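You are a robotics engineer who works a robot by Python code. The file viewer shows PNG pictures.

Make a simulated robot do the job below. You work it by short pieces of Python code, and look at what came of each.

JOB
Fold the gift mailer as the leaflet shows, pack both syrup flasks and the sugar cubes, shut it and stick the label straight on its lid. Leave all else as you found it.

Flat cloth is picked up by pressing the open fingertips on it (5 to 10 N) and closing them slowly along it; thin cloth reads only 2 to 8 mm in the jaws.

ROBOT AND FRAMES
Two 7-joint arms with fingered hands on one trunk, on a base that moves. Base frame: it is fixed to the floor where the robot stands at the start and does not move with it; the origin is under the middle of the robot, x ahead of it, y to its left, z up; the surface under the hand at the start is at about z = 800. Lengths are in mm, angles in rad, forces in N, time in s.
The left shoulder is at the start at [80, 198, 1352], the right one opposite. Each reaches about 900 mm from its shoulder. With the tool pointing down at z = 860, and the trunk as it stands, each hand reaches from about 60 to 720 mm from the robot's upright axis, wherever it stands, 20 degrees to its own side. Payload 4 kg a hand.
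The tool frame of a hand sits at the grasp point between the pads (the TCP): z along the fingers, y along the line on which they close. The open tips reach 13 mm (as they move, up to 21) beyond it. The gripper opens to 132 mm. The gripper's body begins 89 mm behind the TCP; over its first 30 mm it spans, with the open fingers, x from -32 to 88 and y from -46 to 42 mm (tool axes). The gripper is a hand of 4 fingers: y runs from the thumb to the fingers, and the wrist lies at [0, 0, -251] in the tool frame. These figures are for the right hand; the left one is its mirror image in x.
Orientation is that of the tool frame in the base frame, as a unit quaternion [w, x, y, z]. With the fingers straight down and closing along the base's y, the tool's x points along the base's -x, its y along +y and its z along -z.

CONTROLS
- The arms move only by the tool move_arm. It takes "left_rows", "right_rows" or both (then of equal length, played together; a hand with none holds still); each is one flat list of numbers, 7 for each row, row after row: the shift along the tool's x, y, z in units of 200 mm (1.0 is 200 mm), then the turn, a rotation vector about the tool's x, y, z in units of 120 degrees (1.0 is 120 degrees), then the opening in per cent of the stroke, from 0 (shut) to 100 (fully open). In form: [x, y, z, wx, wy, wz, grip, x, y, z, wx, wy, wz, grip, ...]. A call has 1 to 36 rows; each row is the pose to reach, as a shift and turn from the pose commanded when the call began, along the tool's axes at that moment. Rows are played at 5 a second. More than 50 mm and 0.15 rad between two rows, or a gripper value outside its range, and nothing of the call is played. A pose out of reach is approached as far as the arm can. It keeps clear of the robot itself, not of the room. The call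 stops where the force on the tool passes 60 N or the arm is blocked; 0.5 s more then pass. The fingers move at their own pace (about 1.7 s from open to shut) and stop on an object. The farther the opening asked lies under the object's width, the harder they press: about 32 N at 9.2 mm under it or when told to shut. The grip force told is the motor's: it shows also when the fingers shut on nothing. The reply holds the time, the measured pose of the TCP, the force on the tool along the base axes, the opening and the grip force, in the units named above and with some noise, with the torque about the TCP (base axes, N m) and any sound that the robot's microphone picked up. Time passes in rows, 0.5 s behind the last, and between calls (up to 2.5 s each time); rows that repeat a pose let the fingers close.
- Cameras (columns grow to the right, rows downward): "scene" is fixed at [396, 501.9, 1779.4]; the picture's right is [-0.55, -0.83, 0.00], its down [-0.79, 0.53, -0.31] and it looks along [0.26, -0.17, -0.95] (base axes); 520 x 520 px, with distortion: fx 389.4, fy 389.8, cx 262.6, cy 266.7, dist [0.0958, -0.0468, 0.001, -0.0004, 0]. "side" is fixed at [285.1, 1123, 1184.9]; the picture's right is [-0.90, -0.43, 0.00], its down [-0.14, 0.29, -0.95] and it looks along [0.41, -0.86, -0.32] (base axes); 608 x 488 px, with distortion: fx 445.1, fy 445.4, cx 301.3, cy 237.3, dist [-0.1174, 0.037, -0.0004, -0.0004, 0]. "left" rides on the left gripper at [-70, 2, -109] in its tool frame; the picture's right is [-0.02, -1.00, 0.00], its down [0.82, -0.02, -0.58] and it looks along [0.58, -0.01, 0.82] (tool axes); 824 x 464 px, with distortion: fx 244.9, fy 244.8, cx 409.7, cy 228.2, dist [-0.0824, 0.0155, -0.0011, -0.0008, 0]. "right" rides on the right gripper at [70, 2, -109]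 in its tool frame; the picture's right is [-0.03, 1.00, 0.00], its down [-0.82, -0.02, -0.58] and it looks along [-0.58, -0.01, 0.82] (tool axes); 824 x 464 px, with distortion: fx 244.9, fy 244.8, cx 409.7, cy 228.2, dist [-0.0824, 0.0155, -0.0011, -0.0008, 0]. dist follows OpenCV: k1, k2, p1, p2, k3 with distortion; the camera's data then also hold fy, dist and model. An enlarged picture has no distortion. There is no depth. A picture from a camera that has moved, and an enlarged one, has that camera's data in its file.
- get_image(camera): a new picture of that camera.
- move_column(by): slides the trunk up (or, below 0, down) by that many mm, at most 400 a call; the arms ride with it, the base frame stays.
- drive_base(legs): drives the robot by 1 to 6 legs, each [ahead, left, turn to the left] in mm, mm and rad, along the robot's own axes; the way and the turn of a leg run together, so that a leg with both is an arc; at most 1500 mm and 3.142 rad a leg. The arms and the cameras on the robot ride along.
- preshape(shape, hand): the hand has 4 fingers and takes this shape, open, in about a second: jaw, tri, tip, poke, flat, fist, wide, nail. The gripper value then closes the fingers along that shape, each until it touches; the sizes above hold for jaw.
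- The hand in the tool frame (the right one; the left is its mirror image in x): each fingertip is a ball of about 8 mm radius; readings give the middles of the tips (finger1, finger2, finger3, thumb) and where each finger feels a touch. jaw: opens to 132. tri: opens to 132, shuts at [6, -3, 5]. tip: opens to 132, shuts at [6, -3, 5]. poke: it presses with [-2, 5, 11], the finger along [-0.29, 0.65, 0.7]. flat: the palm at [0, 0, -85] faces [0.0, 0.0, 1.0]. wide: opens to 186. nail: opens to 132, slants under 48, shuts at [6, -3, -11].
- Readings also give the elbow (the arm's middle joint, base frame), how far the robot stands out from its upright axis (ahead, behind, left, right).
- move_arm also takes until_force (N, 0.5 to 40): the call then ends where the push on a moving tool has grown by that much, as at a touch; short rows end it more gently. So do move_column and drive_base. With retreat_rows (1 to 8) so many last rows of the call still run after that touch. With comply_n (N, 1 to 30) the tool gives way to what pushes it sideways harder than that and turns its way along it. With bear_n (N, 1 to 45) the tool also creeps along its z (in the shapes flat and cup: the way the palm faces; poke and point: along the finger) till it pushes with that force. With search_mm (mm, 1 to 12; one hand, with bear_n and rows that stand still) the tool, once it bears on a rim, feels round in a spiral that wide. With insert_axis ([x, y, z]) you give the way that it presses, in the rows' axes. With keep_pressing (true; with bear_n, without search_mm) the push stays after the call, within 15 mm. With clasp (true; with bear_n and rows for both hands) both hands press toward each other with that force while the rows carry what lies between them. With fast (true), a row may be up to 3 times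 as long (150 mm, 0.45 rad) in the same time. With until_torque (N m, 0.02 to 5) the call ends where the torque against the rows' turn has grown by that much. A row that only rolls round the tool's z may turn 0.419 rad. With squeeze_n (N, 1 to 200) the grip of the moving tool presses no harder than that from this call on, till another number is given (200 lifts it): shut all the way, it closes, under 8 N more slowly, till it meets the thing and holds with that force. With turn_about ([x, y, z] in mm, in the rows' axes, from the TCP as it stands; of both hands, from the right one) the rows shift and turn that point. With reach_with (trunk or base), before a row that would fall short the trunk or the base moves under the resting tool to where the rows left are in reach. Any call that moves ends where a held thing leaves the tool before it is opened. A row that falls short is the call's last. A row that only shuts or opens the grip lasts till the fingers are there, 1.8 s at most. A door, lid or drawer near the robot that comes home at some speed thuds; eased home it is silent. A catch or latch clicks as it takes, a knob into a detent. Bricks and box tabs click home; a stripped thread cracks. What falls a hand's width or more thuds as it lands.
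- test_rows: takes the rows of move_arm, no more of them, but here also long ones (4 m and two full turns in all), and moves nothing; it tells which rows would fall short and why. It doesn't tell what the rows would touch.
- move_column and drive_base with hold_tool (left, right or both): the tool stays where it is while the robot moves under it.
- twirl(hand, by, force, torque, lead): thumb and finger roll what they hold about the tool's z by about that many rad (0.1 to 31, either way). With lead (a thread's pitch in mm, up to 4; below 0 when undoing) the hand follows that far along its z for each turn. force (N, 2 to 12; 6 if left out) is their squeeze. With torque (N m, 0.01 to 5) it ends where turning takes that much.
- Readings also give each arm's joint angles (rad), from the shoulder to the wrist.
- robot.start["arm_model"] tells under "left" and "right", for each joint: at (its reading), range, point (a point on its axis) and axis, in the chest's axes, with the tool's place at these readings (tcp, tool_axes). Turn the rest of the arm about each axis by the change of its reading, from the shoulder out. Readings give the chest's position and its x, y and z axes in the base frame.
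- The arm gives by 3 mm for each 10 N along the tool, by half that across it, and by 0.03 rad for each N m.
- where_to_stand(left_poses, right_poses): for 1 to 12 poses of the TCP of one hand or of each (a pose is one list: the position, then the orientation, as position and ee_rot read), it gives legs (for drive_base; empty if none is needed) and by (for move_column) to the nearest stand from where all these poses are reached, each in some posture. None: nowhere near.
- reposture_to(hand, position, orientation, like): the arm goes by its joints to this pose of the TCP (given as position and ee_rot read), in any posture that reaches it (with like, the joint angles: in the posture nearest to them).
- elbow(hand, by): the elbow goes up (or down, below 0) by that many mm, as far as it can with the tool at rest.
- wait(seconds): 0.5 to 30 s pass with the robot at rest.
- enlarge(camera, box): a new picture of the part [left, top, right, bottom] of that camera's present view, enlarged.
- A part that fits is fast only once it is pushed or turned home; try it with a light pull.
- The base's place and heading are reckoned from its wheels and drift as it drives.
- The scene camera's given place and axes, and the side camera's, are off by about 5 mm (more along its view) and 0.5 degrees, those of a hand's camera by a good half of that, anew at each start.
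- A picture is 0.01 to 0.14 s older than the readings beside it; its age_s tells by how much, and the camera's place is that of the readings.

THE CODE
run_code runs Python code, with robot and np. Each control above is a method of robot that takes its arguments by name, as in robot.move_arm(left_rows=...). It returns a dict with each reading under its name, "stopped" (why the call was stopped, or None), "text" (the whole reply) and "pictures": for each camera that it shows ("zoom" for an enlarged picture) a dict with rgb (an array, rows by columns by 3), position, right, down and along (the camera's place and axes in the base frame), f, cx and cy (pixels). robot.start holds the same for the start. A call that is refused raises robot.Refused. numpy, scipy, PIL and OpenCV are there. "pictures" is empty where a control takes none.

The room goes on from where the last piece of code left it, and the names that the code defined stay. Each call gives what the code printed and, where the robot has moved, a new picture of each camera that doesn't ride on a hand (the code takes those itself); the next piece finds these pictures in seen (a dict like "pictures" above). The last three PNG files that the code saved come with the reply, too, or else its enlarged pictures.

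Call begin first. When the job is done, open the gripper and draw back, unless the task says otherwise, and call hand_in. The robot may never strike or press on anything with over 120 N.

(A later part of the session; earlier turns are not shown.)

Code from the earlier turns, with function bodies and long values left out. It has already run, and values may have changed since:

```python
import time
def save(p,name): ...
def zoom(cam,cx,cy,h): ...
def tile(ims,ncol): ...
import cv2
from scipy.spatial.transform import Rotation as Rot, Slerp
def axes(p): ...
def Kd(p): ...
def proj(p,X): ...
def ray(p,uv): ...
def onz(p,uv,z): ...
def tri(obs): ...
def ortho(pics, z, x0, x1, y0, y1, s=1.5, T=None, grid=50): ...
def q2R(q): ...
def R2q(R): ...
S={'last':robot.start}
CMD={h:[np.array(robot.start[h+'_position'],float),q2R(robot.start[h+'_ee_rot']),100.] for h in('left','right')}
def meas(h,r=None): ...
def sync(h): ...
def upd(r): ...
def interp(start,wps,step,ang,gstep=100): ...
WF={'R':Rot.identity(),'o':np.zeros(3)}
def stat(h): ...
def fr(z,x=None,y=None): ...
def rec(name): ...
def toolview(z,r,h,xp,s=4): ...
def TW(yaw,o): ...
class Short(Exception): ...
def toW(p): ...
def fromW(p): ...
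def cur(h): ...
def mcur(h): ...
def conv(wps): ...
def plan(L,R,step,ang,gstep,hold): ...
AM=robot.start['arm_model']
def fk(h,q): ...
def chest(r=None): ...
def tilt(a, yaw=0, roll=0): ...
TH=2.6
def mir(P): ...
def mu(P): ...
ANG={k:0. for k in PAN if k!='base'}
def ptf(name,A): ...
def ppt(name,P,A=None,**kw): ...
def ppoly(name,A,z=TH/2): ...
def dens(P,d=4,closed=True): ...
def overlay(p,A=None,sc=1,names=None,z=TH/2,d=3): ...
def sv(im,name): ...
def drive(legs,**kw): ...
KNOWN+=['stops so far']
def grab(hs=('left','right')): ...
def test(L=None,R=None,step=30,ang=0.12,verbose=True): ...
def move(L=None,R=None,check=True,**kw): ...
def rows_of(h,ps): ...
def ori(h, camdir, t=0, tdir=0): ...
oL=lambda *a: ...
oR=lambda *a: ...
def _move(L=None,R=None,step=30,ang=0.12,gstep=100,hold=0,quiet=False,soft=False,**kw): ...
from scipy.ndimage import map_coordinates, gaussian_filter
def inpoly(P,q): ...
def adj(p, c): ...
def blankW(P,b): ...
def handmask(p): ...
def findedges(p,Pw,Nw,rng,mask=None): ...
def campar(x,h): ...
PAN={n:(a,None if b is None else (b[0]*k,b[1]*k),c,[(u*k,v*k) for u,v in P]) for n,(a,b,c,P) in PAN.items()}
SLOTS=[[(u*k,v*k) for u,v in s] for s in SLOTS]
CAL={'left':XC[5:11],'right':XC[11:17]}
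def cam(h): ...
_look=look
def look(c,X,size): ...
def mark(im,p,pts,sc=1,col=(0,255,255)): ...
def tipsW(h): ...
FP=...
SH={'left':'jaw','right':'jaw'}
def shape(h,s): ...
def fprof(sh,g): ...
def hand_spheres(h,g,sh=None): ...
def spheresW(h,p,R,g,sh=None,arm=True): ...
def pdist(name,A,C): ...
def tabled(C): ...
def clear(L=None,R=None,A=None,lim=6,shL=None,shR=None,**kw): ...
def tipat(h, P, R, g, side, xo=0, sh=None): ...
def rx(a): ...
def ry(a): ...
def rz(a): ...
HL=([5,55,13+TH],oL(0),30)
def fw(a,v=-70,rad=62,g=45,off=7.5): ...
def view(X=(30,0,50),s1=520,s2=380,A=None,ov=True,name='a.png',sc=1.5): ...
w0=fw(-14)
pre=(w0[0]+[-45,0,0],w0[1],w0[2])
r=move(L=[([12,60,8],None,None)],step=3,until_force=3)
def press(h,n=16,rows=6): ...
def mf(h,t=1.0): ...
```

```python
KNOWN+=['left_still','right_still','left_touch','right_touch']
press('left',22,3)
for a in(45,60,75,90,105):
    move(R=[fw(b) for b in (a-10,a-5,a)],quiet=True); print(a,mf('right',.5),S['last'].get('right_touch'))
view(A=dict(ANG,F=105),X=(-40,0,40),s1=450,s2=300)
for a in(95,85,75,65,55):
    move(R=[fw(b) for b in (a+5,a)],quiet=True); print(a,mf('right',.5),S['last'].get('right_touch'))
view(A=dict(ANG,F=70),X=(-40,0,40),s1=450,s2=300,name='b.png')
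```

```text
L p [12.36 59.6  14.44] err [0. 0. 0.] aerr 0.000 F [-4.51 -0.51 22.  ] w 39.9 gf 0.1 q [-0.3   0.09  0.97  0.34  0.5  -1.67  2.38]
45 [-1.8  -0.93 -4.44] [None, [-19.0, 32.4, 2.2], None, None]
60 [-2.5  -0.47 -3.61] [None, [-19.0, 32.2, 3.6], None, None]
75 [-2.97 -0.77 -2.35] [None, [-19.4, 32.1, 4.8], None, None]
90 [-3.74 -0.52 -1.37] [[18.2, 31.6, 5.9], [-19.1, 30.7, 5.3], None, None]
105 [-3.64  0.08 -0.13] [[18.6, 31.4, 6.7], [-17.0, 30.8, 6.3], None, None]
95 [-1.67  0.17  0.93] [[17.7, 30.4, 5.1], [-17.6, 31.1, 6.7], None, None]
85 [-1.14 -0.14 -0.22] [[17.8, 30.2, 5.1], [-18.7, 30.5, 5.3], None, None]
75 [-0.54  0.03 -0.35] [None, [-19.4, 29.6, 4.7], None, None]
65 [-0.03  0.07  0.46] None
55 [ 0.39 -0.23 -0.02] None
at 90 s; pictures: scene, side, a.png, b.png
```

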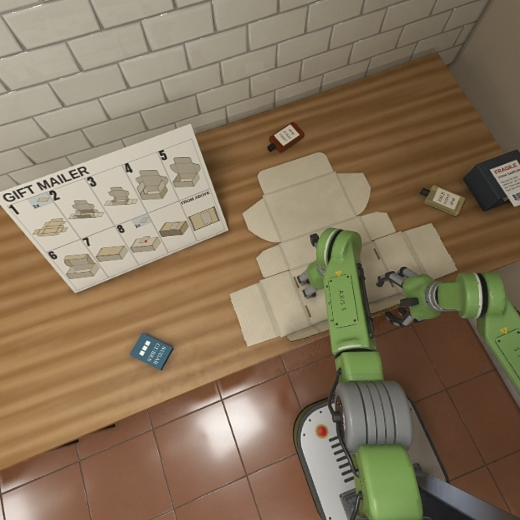

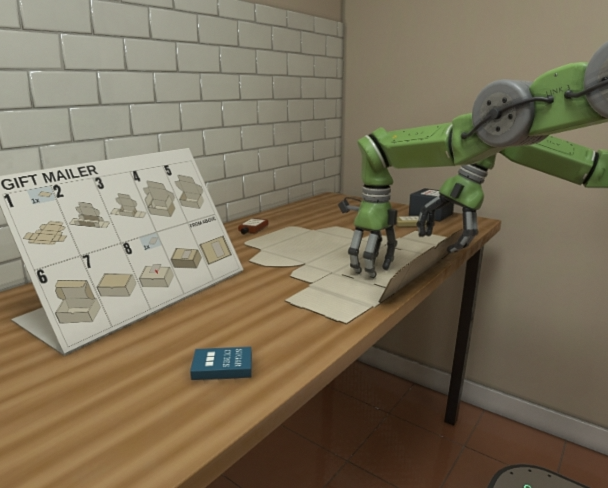

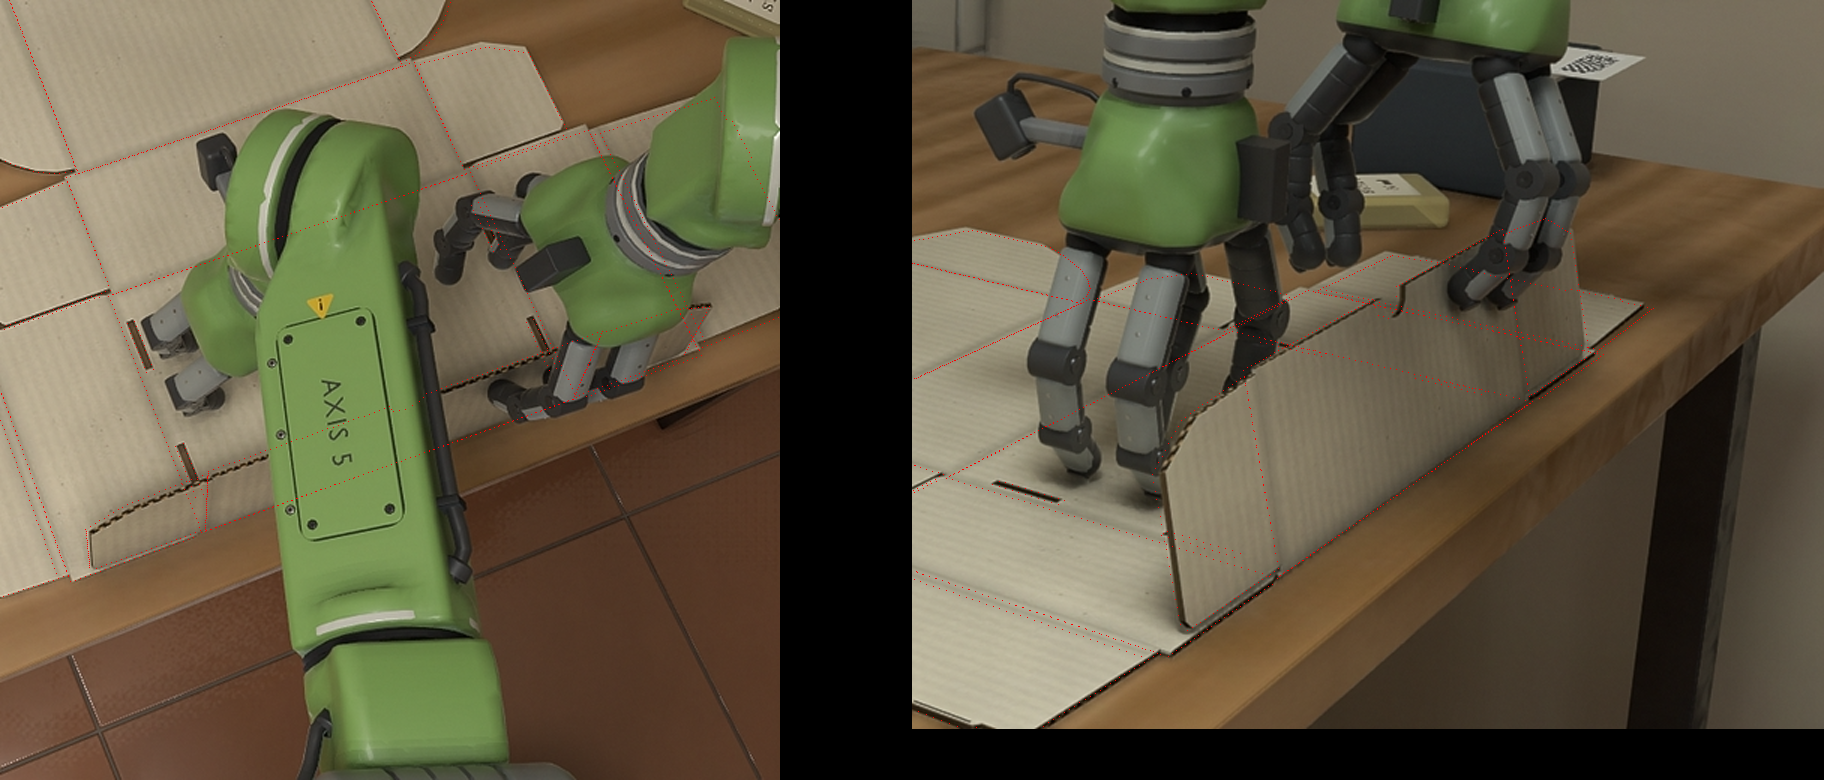

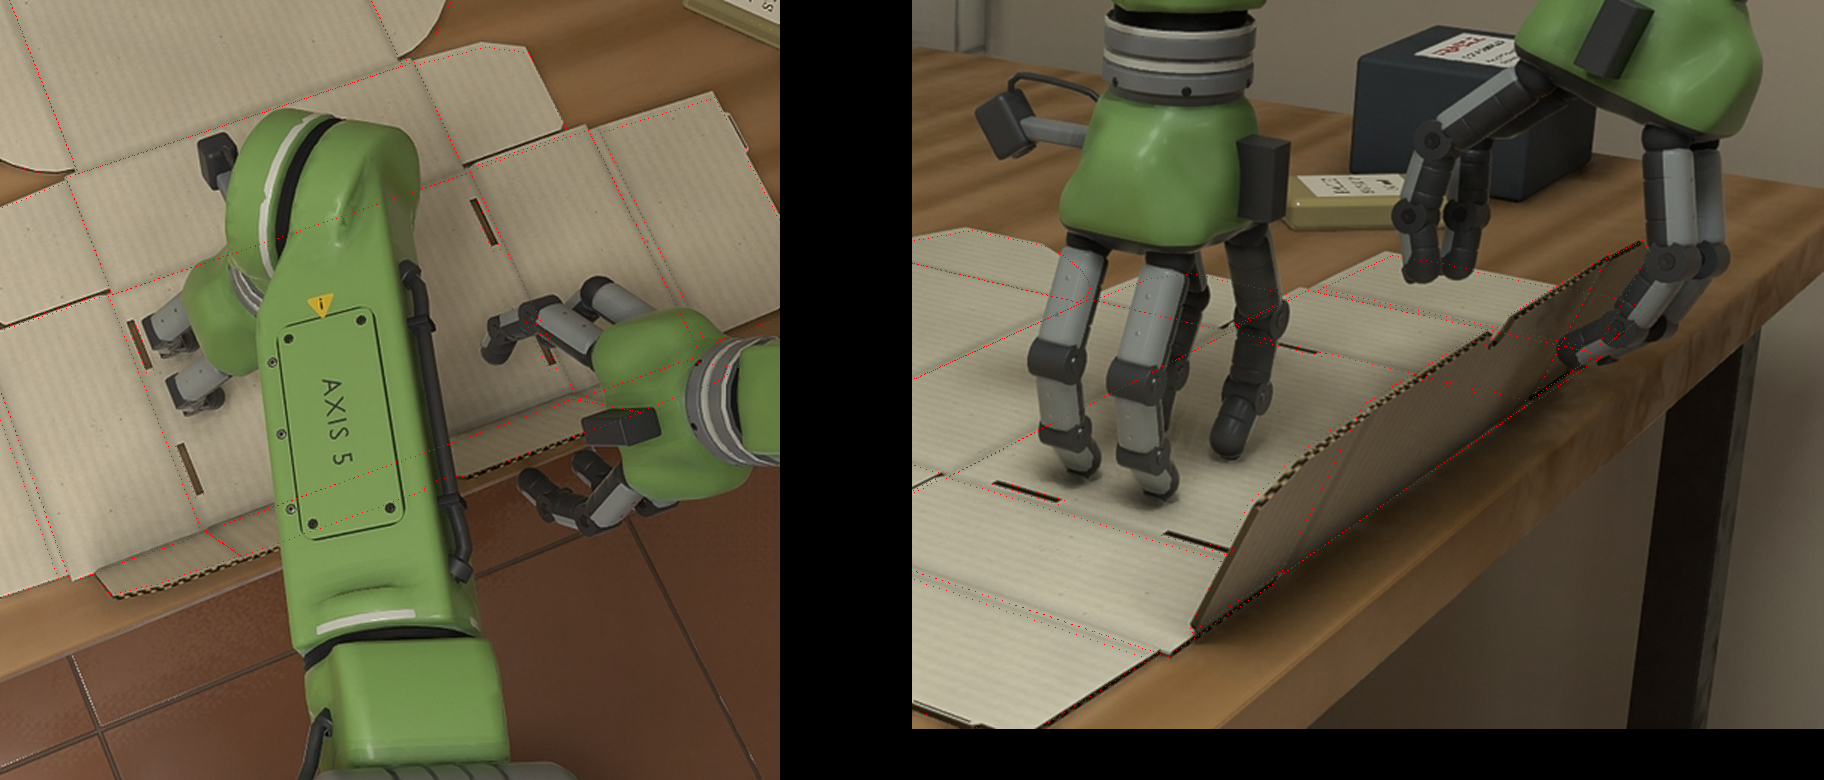

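```python
def free_edges(n):
    par,hp,od,P=PAN[n]; out=[]
    hinges=[(hp,od)] if par else []
    hinges+=[(PAN[m][1],PAN[m][2]) for m in PAN if PAN[m][0]==n]
    for i in range(len(P)):
        a,b=np.array(P[i]),np.array(P[(i+1)%len(P)]); Ln=np.linalg.norm(b-a)
        if any(abs((a-h_)@o_)<.2 and abs((b-h_)@o_)<.2 for h_,o_ in hinges) or Ln<5: continue
        t=(b-a)/Ln
        for s in np.arange(2,Ln-1,3.): out.append((*(a+t*s),*t))
    if n=='base':
        for s_ in SLOTS:
            for i in range(4):
                a,b=np.array(s_[i]),np.array(s_[(i+1)%4]); Ln=np.linalg.norm(b-a);t=(b-a)/Ln
                for s in np.arange(1.5,Ln-1,1.5): out.append((*(a+t*s),*t))
    return np.array(out).reshape(-1,4)
FE={n:free_edges(n) for n in PAN}
def desc(n): 
    out=[n]
    for m in PAN:
        if PAN[m][0]==n: out+=desc(m)
    return out
def visible(p,X,A,skip,hands):
    o=fromW(p['position']); vis=np.ones(len(X),bool)
    for m in PAN:
        if m==skip: continue
        R,t=ptf(m,A); a=R.inv().apply(o-t); b=R.inv().apply(X-t); den=b[:,2]-a[2]
        s=(TH/2-a[2])/np.where(abs(den)<1e-9,1e-9,den); q=a+(b-a)*s[:,None]; Ln=np.linalg.norm(b-a,axis=1)
        P=np.array(PAN[m][3]);e=np.roll(P,-1,0)-P;P2=P+e
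        cr=((P[None,:,1]>q[:,None,1])!=(P2[None,:,1]>q[:,None,1]))&(q[:,None,0]<P[None,:,0]+e[None,:,0]*(q[:,None,1]-P[None,:,1])/np.where(e[:,1]==0,1e-9,e[:,1])[None])
        vis&=~((cr.sum(1)%2==1)&(s>0)&((1-s)*Ln>4))
    if hands is not None:
        C,r=hands; keep=np.linalg.norm(C-o,axis=1)>r+12; C=C[keep];r=r[keep]
        v=X-o;Ln=np.linalg.norm(v,axis=1);v=v/Ln[:,None]; s=v@(C-o).T; d2=((C-o)**2).sum(1)[None]-s*s
        vis&=~((d2<(r[None]+3)**2)&(s>0)&(s<Ln[:,None]+r[None])).any(1)
    return vis
def allhands():
    Cs=[];rs=[]
    for h in('left','right'):
        p,R=mcur(h); C,r,_=spheresW(h,p,R,S['last'][h+'_width']/1.32,SH[h] if SH[h] in FP else 'jaw',arm=False); Cs.append(C);rs.append(r)
        c,Rc=chest(); pts=fromW(Rc.apply(fk(h,S['last'][h+'_joint angles'])[2])+c)
        for a,b in((pts[5],pts[3]),(pts[3],pts[2]),(pts[2],pts[1])):
            Cs.append(a+(b-a)*np.linspace(0,1,10)[:,None]); rs.append(np.full(10,52.))
    return np.vstack(Cs),np.concatenate(rs)
def prep(p,sig):
    key='g%.1f'%sig
    if key not in p:
        im=cv2.GaussianBlur(np.log(p['rgb'][...,1:].astype(np.float32).mean(2)+25),(0,0),sig)
        p[key]=(cv2.Sobel(im,cv2.CV_32F,1,0)/8*sig,cv2.Sobel(im,cv2.CV_32F,0,1)/8*sig)
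    return p[key]
def escore(pics,A,names,VIS,sig):
    tot=0
    for n in names:
        E=FE[n]
        if not len(E): continue
        R,t=ptf(n,A)
        for k,p in enumerate(pics):
            m=VIS[(n,k)]
            if not m.any(): continue
            gx,gy=prep(p,sig); H,W=gx.shape; e=E[m]; T=WF['R'].apply(R.apply(np.c_[e[:,2:],np.zeros(len(e))]))
            for z in(0,TH):
                X=toW(R.apply(np.c_[e[:,:2],np.full(len(e),z)])+t); uv=proj(p,X); tv=proj(p,X+T)-uv; ln=np.linalg.norm(tv,axis=1); 
                ok=np.isfinite(uv[:,0])&(uv[:,0]>1)&(uv[:,0]<W-2)&(uv[:,1]>1)&(uv[:,1]<H-2)
                if not ok.any(): continue
                c=[uv[ok,1],uv[ok,0]]; g=(map_coordinates(gx,c,order=1)*tv[ok,1]-map_coordinates(gy,c,order=1)*tv[ok,0])/ln[ok]
                tot+=np.sqrt(np.abs(g)+0.002).sum()-np.sqrt(0.006)*ok.sum()
    return tot
def est(pics,keys,A=None,rng=15,hands=True,own=False,verbose=True,passes=((1,2.5,21),(0.25,1.2,13),(0.08,0.8,9))):
    A=dict(A or ANG); hs=S.get('hands') if hands else None
    if isinstance(rng,(int,float)): rng={k:rng for k in keys}
    for f,sig,n in passes:
        VIS={}
        for m in PAN:
            X=ppt(m,np.c_[FE[m][:,:2],np.full(len(FE[m]),TH/2)],A) if len(FE[m]) else np.zeros((0,3))
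            for k,p in enumerate(pics): VIS[(m,k)]=visible(p,X,A,m,p.get('hands',hs)) if len(X) else np.zeros(0,bool)
        for key in keys:
            names=S.get('posepanels',list(PAN)) if key not in PAN else ([key] if own else desc(key))
            vals=A[key]+np.linspace(-1,1,n)*rng[key]*f; sc=[escore(pics,dict(A,**{key:v}),names,VIS,sig) for v in vals]
            A[key]=float(vals[int(np.argmax(sc))])
    if verbose: print('est',{k:round(A[k],1) for k in keys})
    return A
def shots(X=(30,0,50),s1=520,s2=380,hc=()):
    ps=[look('scene',X,s1),look('side',X,s2)]+[cam(h) for h in hc]; hs=allhands()
    for p in ps: p['hands']=hs
    return ps
def show(ps,A=None,name='a.png',ov=True):
    ims=[(overlay(p,A,sc=1.5 if p['rgb'].shape[1]<800 else 1.1) if ov else cv2.resize(p['rgb'],None,fx=1.5 if p['rgb'].shape[1]<800 else 1.1,fy=1.5 if p['rgb'].shape[1]<800 else 1.1,interpolation=cv2.INTER_CUBIC)) for p in ps]
    rows=[tile(ims[i:i+2],2) for i in range(0,len(ims),2)]; W=max(r.shape[1] for r in rows)
    sv(np.vstack([np.pad(r,((0,0),(0,W-r.shape[1]),(0,0))) for r in rows]),name)
t0=time.time()
ps=shots((-20,0,40),520,330); ANG['F']=70
ANG=est(ps,['yaw','x','y','F'],rng={'yaw':1.5,'x':4,'y':4,'F':10}); print(time.time()-t0)
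move(R=[fw(b) for b in range(60,125,5)]); print(mf('right',1.5))
ps=shots((-20,0,40),520,330); est(ps,['F'],A=dict(ANG,F=120),rng=10)
move(R=[fw(b) for b in range(115,70,-5)]); mf('right',1)
ps=shots((-20,0,40),520,330); ANG=est(ps,['yaw','x','y','F'],A=dict(ANG,F=86),rng={'yaw':1.5,'x':4,'y':4,'F':10}); show(ps)
```

```text
est {'yaw': 0.6, 'x': 2.4, 'y': -1.0, 'F': 67.1}
5.1025073528289795
R p [-14.17 -75.57  65.44] err [-1.42 -2.99  1.01] aerr 0.010 F [-5.19  0.15  0.3 ] w 59.5 gf 0.1 q [-0.15  0.04  0.52  1.22  2.6   2.17 -0.56]
[-4.15 -0.31  0.4 ]
est {'F': 119.5}
R p [-61.27 -76.82  69.84] err [ 0.97 -2.36 -0.69] aerr 0.005 F [-0.9  -0.12  0.4 ] w 58.7 gf 0.1 q [-0.19 -0.27  0.55  1.58  2.64  2.01 -0.42]
est {'yaw': 0.7, 'x': 2.9, 'y': -1.1, 'F': 83.8}
at 98 s; pictures: scene, side, a.png
```

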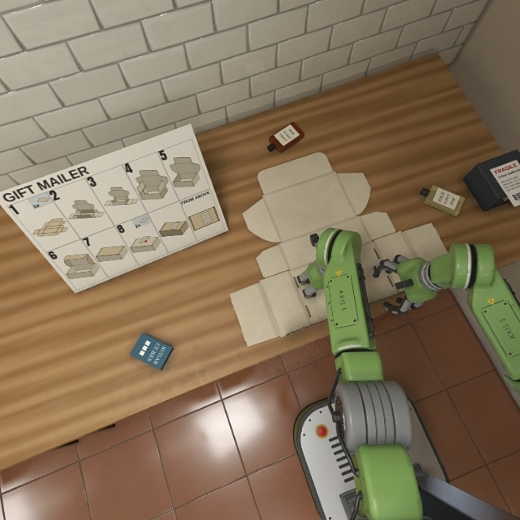

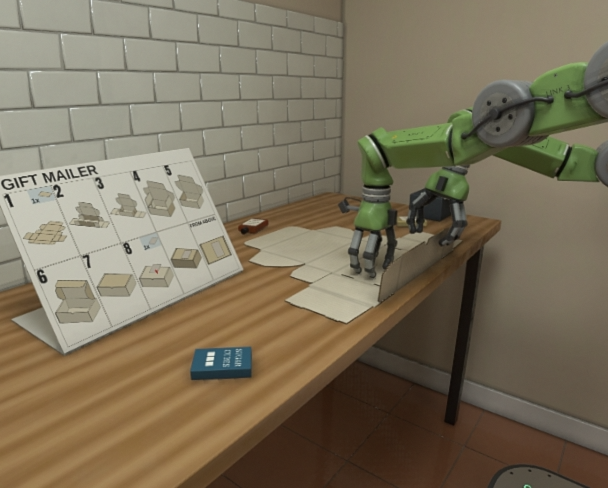

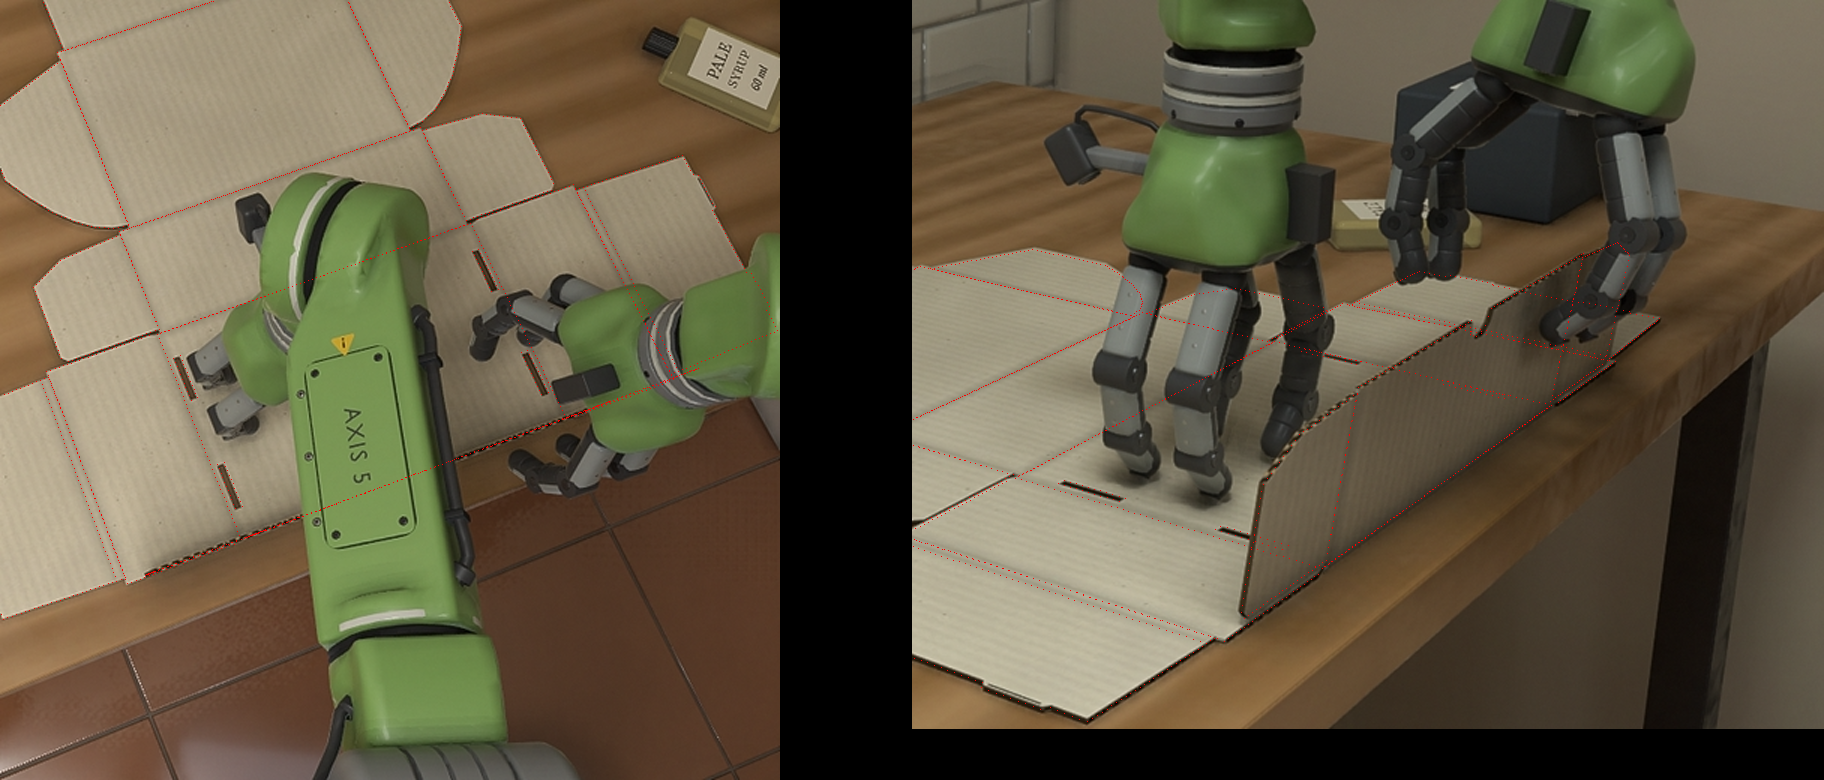

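```python
move(R=[fw(b) for b in list(range(80,125,5))+[123,126]]); print(mf('right',1.5))
ps=shots((-20,0,40),520,330); est(ps,['F'],A=dict(ANG,F=125),rng=6)
move(R=[fw(b) for b in range(120,75,-5)]); 
p,R,g=cur('right'); move(R=[(p+[0,0,50],None,None),([-40,-200,130],oR(-90),None)])
for i in range(2):
    ps=shots((-20,0,40),520,330); ANG=est(ps,['x','F'],A=dict(ANG,F=88),rng={'x':2,'F':6}); mf('right',10)
ps=shots((-20,0,40),520,330); ANG=est(ps,['x','F'],rng={'x':2,'F':6}); show(ps)
```

```text
R p [ -6.91 -74.89  61.84] err [-0.81 -2.17  0.18] aerr 0.010 F [-3.59 -0.07  0.7 ] w 59.4 gf 0.0 q [-0.15  0.07  0.5   1.2   2.61  2.15 -0.55]
[-3.93 -0.14  0.36]
est {'F': 126.4}
R p [-55.71 -76.77  71.14] err [ 0.41 -2.23 -0.39] aerr 0.003 F [-0.51  0.39  0.1 ] w 58.9 gf 0.0 q [-0.18 -0.24  0.56  1.54  2.63  2.05 -0.45]
R p [ -38.38 -202.21  130.54] err [ 1.62 -2.21  0.54] aerr 0.006 F [-0.29  0.75 -0.5 ] w 58.9 gf 0.0 q [ 0.02 -0.2   0.9   1.24  2.13  2.54 -1.04]
est {'x': 3.9, 'F': 92.1}
est {'x': 4.0, 'F': 92.1}
est {'x': 3.4, 'F': 92.6}
at 126 s; pictures: scene, side, a.png
```

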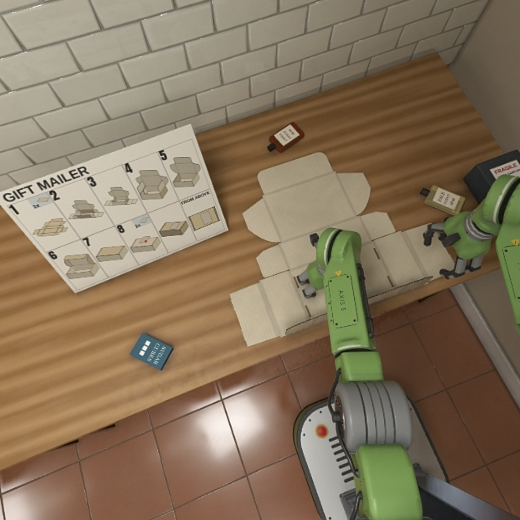

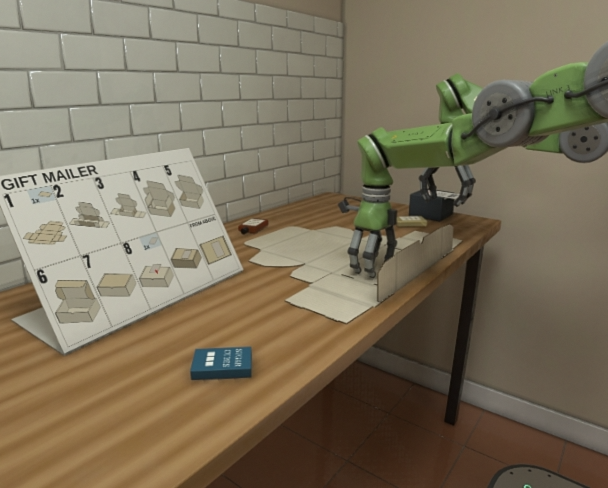

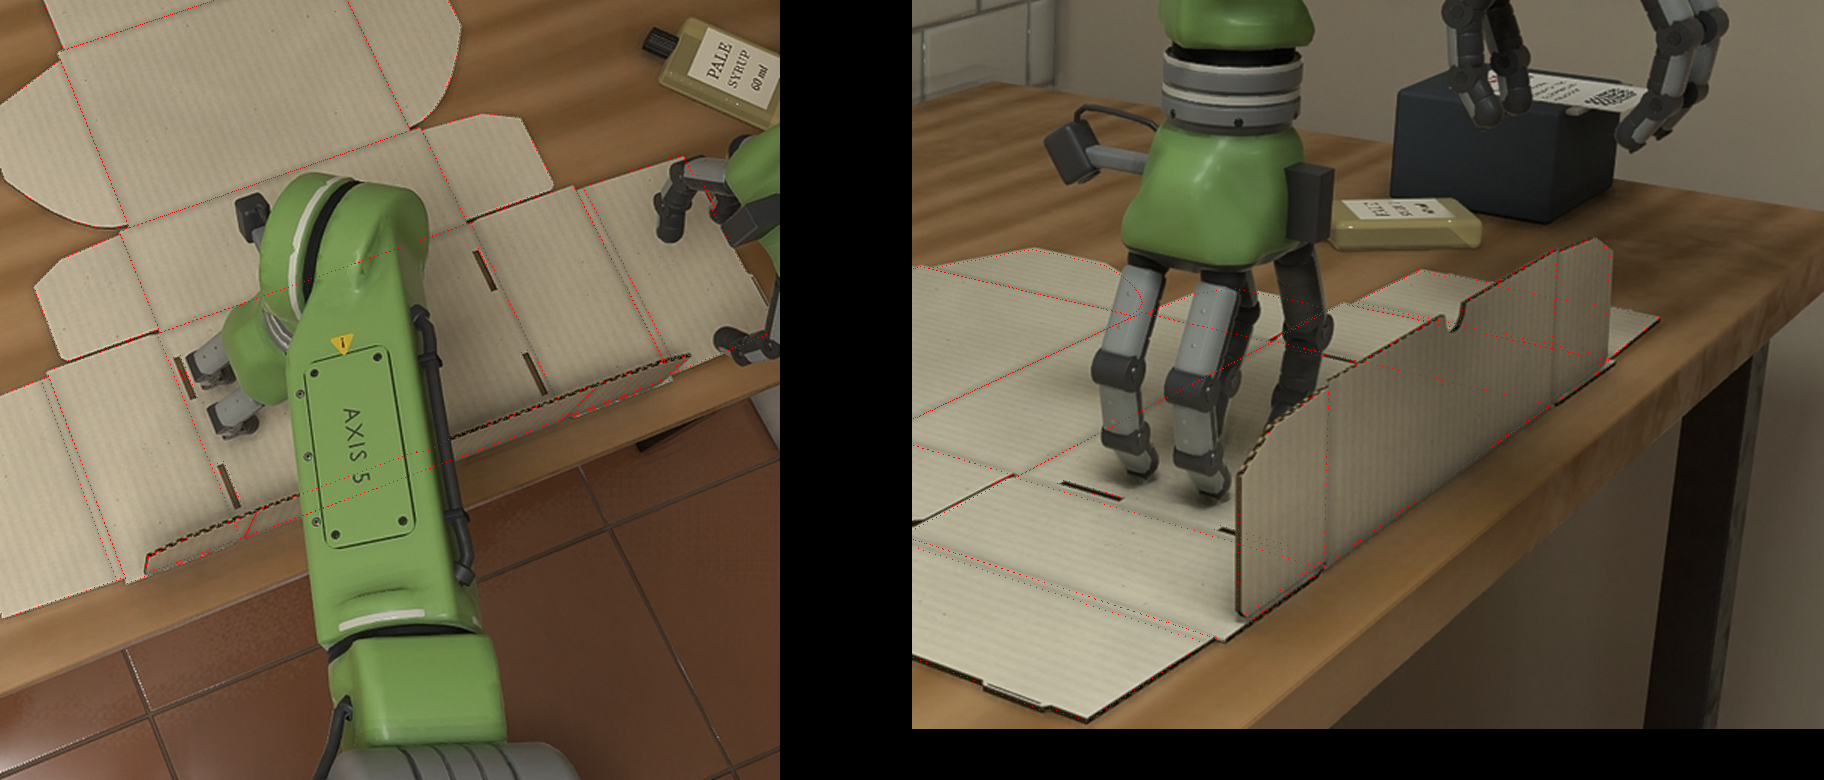

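```python
def rod(a,t):
    K=np.array([[0,-a[2],a[1]],[a[2],0,-a[0]],[-a[1],a[0],0]]); return np.eye(3)+np.sin(t)*K+(1-np.cos(t))*K@K
AMn={h:dict(ax=np.array([np.array(a)/np.linalg.norm(a) for a in AM[h]['axis']]),pt=np.array(AM[h]['point']),at=np.array(AM[h]['at']),rg=np.array(AM[h]['range']),tcp=np.array(AM[h]['tcp']),Rt=Rot.from_matrix(np.array(AM[h]['tool_axes']).T).as_matrix()) for h in AM}
def fkj(h,q):
    m=AMn[h];R=np.eye(3);t=np.zeros(3);P=[];Ax=[]
    for i in range(7):
        P.append(R@m['pt'][i]+t);Ax.append(R@m['ax'][i]); Ri=rod(m['ax'][i],q[i]-m['at'][i]); t=R@(m['pt'][i]-Ri@m['pt'][i])+t;R=R@Ri
    p=R@m['tcp']+t;P=np.array(P);Ax=np.array(Ax)
    return p,R@m['Rt'],np.vstack([np.cross(Ax,p-P).T/300,Ax.T]),P
def ik(h,pW,RW,q0,sh=(0,0,0),n=60):
    c,Rc=chest(); p=Rc.inv().apply(toW(np.array(pW,float)-sh)-c); R=(Rc.inv()*WF['R']*RW).as_matrix(); q=np.array(q0,float); rg=AMn[h]['rg']
    for it in range(n):
        pp,RR,J,P=fkj(h,q); e=np.r_[(p-pp)/300,Rot.from_matrix(R@RR.T).as_rotvec()]
        if np.linalg.norm(e)<1e-3: break
        w=np.ones(7)
        for _ in range(3):
            Jw=J*w; dq=w*(Jw.T@np.linalg.solve(Jw@Jw.T+1e-3*np.eye(6),e)); bad=((q<=rg[:,0]+1e-6)&(dq<0))|((q>=rg[:,1]-1e-6)&(dq>0))
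            if not bad.any(): break
            w[bad]=0
        q=np.clip(q+dq*min(1,0.3/max(1e-9,abs(dq).max())),rg[:,0],rg[:,1])
    return q,np.linalg.norm(e),fromW(Rc.apply(P)+c)+sh
def qnow(h): return np.array(S['last'][h+'_joint angles'])
for h,o,sg in(('left',oL,1),('right',oR,-1)):
    for seed in([0,-0.2,0.9,1.2,0.9,-2.4,0],[0,-0.2,0.9,1.2,2.1,2.5,0],[0,-0.2,0.9,1.2,-0.9,-2.4,0],[0,-0.2,0.9,1.2,-2.1,2.5,0]):
        q,e,_=ik(h,[-20,sg*200,100],o(-90*sg),seed,n=200)
        if e<2e-3:
            print(h,'down',q)
            for t in(30,60,85):
                q,e,_=ik(h,[-20,sg*(200-t),100],o(-90*sg,t,-90*sg),q); print('    inward',t,q,round(e,3))
Tm=(WF['R'].as_matrix(),WF['o'])
zs2=[adj(zoom('scene',x_,y_,260),CAL['scene']) for x_ in (130,390) for y_ in (150,330)]
sv(ortho(zs2,0,-200,600,-650,750,1.0,T=Tm,grid=100),'a.png')
```

```text
left down [-0.   -0.17  0.96  1.02  0.82 -2.27  0.82]
    inward 30 [ 0.22 -0.14  0.94  0.88  1.32 -2.23  0.66] 0.0
    inward 60 [ 0.36  0.05  0.75  0.59  1.77 -2.23  0.46] 0.0
    inward 85 [ 0.37  0.53  0.2   0.22  2.11 -2.29  0.17] 0.0
left down [-0.    0.1   0.37  1.48  2.13  2.54  2.13]
    inward 30 [0.22 0.17 0.22 1.45 2.71 2.49 2.12] 0.0
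    inward 60 [ 0.38  0.57 -0.45  1.56  2.86  2.83  1.75] 0.188
    inward 85 [ 0.45  0.9  -0.39  0.52  2.86  2.86  1.13] 0.362
left down [-0.   -0.28  1.24  0.73  0.72 -2.1   0.72]
    inward 30 [ 0.22 -0.21  1.2   0.59  1.23 -2.1   0.53] 0.0
    inward 60 [ 0.36  0.03  0.95  0.32  1.71 -2.14  0.33] 0.001
    inward 85 [ 0.37  0.57  0.23  0.11  2.08 -2.27  0.09] 0.001
right down [ 0.02 -0.18  0.96  1.02  0.82 -2.27  0.81]
    inward 30 [ 0.24 -0.13  0.95  0.87  1.32 -2.24  0.66] 0.0
    inward 60 [ 0.37  0.06  0.75  0.58  1.78 -2.25  0.45] 0.0
    inward 85 [ 0.39  0.55  0.18  0.22  2.11 -2.31  0.16] 0.0
right down [0.02 0.09 0.37 1.48 2.12 2.54 2.11]
    inward 30 [0.24 0.17 0.23 1.44 2.7  2.5  2.09] 0.0
    inward 60 [ 0.4   0.41 -0.15  1.42  2.86  2.84  1.74] 0.178
    inward 85 [ 0.47  0.72 -0.03  0.34  2.86  2.86  1.13] 0.347
right down [ 0.02 -0.28  1.24  0.74  0.72 -2.11  0.71]
    inward 30 [ 0.24 -0.21  1.2   0.59  1.23 -2.11  0.52] 0.0
    inward 60 [ 0.37  0.04  0.95  0.31  1.71 -2.16  0.32] 0.001
    inward 85 [ 0.39  0.59  0.19  0.11  2.08 -2.28  0.1 ] 0.001
at 126 s; pictures: a.png
```

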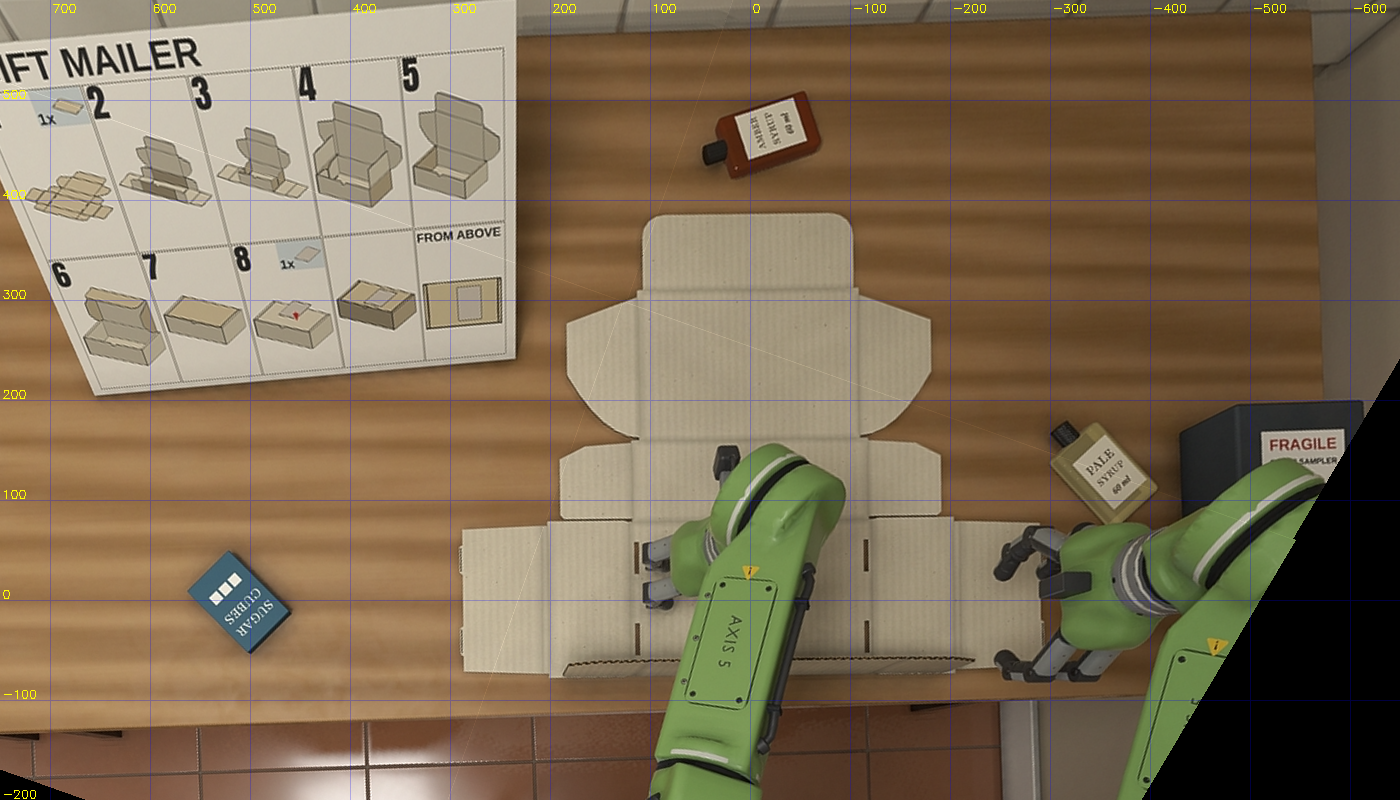

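```python
def repost(h,p,R,like=None):
    kw={} if like is None else {'like':[float(x) for x in like]}
    r=upd(robot.reposture_to(hand=h,position=[float(x) for x in toW(np.array(p,float))],orientation=R2q(WF['R']*R),**kw)); sync(h)
    print([l for l in r['text'].split('\n') if not any(l.startswith(k) for k in KNOWN)]); stat(h); return r
move(L=[([12,60,60],None,None),([0,200,160],oL(-30),None)],R=[([-20,-230,200],oR(0),0)])
move(R=[([80,-220,330],oR(0,75,0),0)])
p,R,g=cur('right'); q,e,_=ik('right',p,R,[0,-0.2,0.9,1.2,0.3,-0.6,1.6],n=200); print(q,e)
try: repost('right',p,R,q)
except robot.Refused as ex: print('refused',ex)
```

```text
L p [  0.12 200.12 149.04] err [  0.12   0.12 -10.96] aerr 0.004 F [0.7  0.48 0.3 ] w 40.0 gf 0.0 q [-0.01 -0.25  1.48  0.5   0.74 -2.15  1.8 ]
R p [ -19.74 -231.47  199.24] err [ 0.26 -1.47 -0.76] aerr 0.009 F [ 0.53 -0.9   0.2 ] w 0.0 gf 32.4 q [ 0.09 -0.28  1.43  0.79  2.13  2.52 -2.66]
TEST 11 rows: ['right hand would fall short: row 10, 11 (row 10: joint 5 at its end (1 is at the shoulder); short by 4.0 mm and 0.035 rad; another posture of the arm reaches the last pose; with reach_with the robot looks for a place from which the rows are in reach)']
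Traceback (most recent call last):
  File "code25", line 7, in <module>
    move(R=[([80,-220,330],oR(0,75,0),0)])
    ~~~~^^^^^^^^^^^^^^^^^^^^^^^^^^^^^^^^^^
  File "code14", line 12, in move
    if check and not test(L,R,kw.get('step',30),kw.get('ang',0.12),False): raise Short('test failed')
                                                                           ^^^^^^^^^^^^^^^^^^^^^^^^^^
Short: test failed
at 130 s; pictures: scene, side
```

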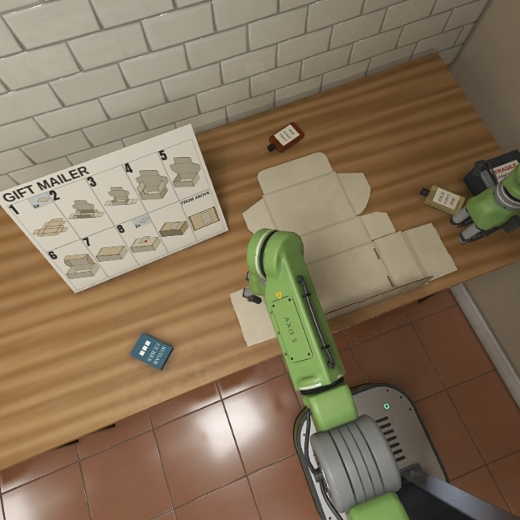

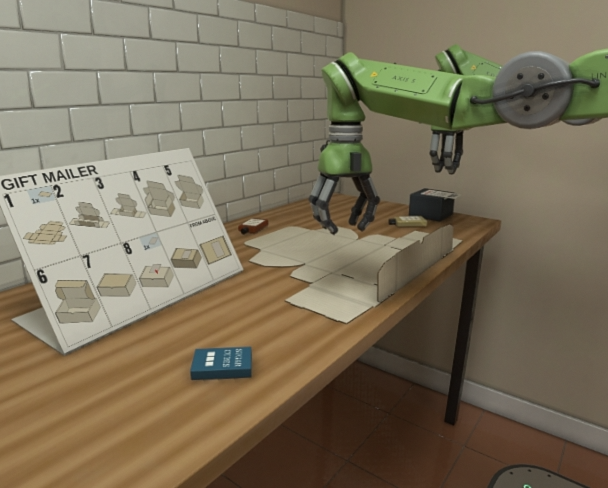

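```python
def move(L=None,R=None,check=True,resync=True,**kw):
    for h,w in(('left',L),('right',R)):
        if w is not None and resync and np.linalg.norm(S['last'][h+'_contact_force'])<2.5 and (h+'_still pressing with') not in S['last'] and not S['last'].get(h+'_touch'):
            p,Rm=meas(h)
            if np.linalg.norm(p-CMD[h][0])>0.8: CMD[h][0]=p
            if (Rm.inv()*CMD[h][1]).magnitude()>0.012: CMD[h][1]=Rm
    if check and not test(L,R,kw.get('step',30),kw.get('ang',0.12),False): raise Short('test failed')
    return _move(L=L,R=R,**kw)
move(R=[([70,-230,300],oR(0,55,0),3)])
p,R,g=cur('right'); q,e,_=ik('right',p,R,[0,-0.2,0.9,1.2,0.3,-0.9,1.6],n=200); print(q,e)
try: repost('right',p,R,q)
except robot.Refused as ex: print('refused',ex)
```

```text
R p [  71.   -230.75  300.64] err [ 1.   -0.75  0.64] aerr 0.009 F [0.29 1.31 0.3 ] w 3.2 gf 0.0 q [ 0.12 -0.49  1.01  1.68  2.81  1.48 -2.1 ]
[ 0.12 -0.62  1.2   1.54  0.5  -1.38  1.85] 8.873465942285862e-05
[]
R p [  70.54 -229.32  300.04] err [0. 0. 0.] aerr 0.000 F [ 0.29 -0.34 -0.2 ] w 3.8 gf 0.0 q [ 0.12 -0.7   1.34  1.46  0.49 -1.35  1.84]
at 137 s; pictures: scene, side
```

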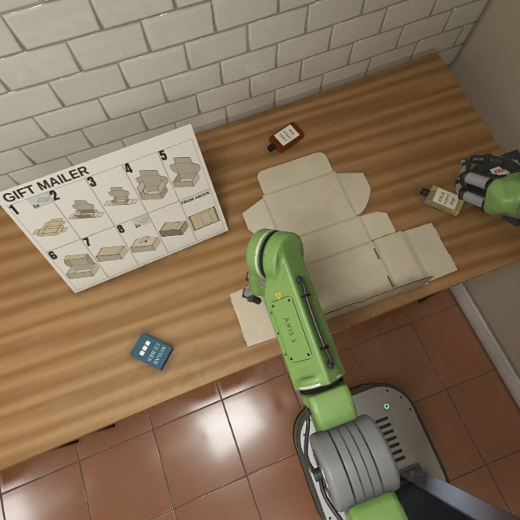

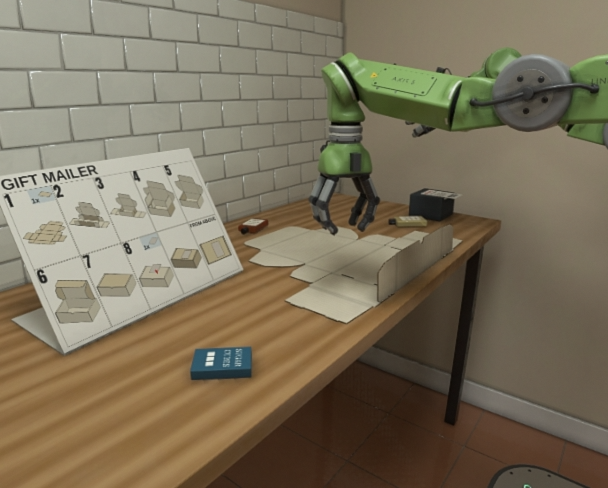

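```python
move(L=[([-30,190,150],oL(-10),100)],R=[([-10,-190,170],oR(0,10,0),100)])
drive([[115,0,0]])
DR=[np.zeros(3)]
CAL0={k:v.copy() for k,v in CAL.items()}
def drift(p):
    # fixed-camera picture expressed in the reckoned frame
    d=DR[0]; Rr=WF['R']*rz(d[2])*WF['R'].inv(); q=dict(p)
    q['position']=toW(rz(d[2]).apply(fromW(p['position']))+[d[0],d[1],0])
    for k in('right','down','along'): q[k]=Rr.apply(p[k])
    return q
def look(c,X,size):
    p=adj(_look(c,toW(np.array(X,float)),size),CAL[c]); return drift(p) if c in('scene','side') else p
mf('left',1)
ps=shots((30,0,40),600,420,hc=('left','right'))
rg={'yaw':1.5,'x':6,'y':6}
A1=est(ps[:2],['x','y','yaw'],rng=rg); A2=est(ps[2:3],['x','y','yaw'],rng=rg); A3=est(ps[3:],['x','y','yaw'],rng=rg); A4=est(ps[2:],['x','y','yaw'],rng=rg)
show(ps,A4)
```

```text
L p [-29.42 190.89 150.24] err [0.58 0.89 0.24] aerr 0.005 F [-0.19 -0.05  0.7 ] w 131.5 gf 0.0 q [-0.03 -0.41  1.56  0.65  0.82 -2.27  2.24]
R p [ -11.22 -190.48  169.54] err [-1.22 -0.48 -0.46] aerr 0.008 F [ 0.17 -0.68 -0.2 ] w 77.7 gf 0.2 q [-0.01 -0.5   1.51  0.9   0.74 -2.16  2.33]
base [-400.69    4.83] 0.22712557832099556 None []
est {'x': 3.1, 'y': -1.3, 'yaw': 0.7}
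est {'x': 0.3, 'y': -0.9, 'yaw': 0.5}
est {'x': -0.9, 'y': 0.7, 'yaw': 0.6}
est {'x': -0.7, 'y': 0.1, 'yaw': 0.6}
at 142 s; pictures: scene, side, a.png
```

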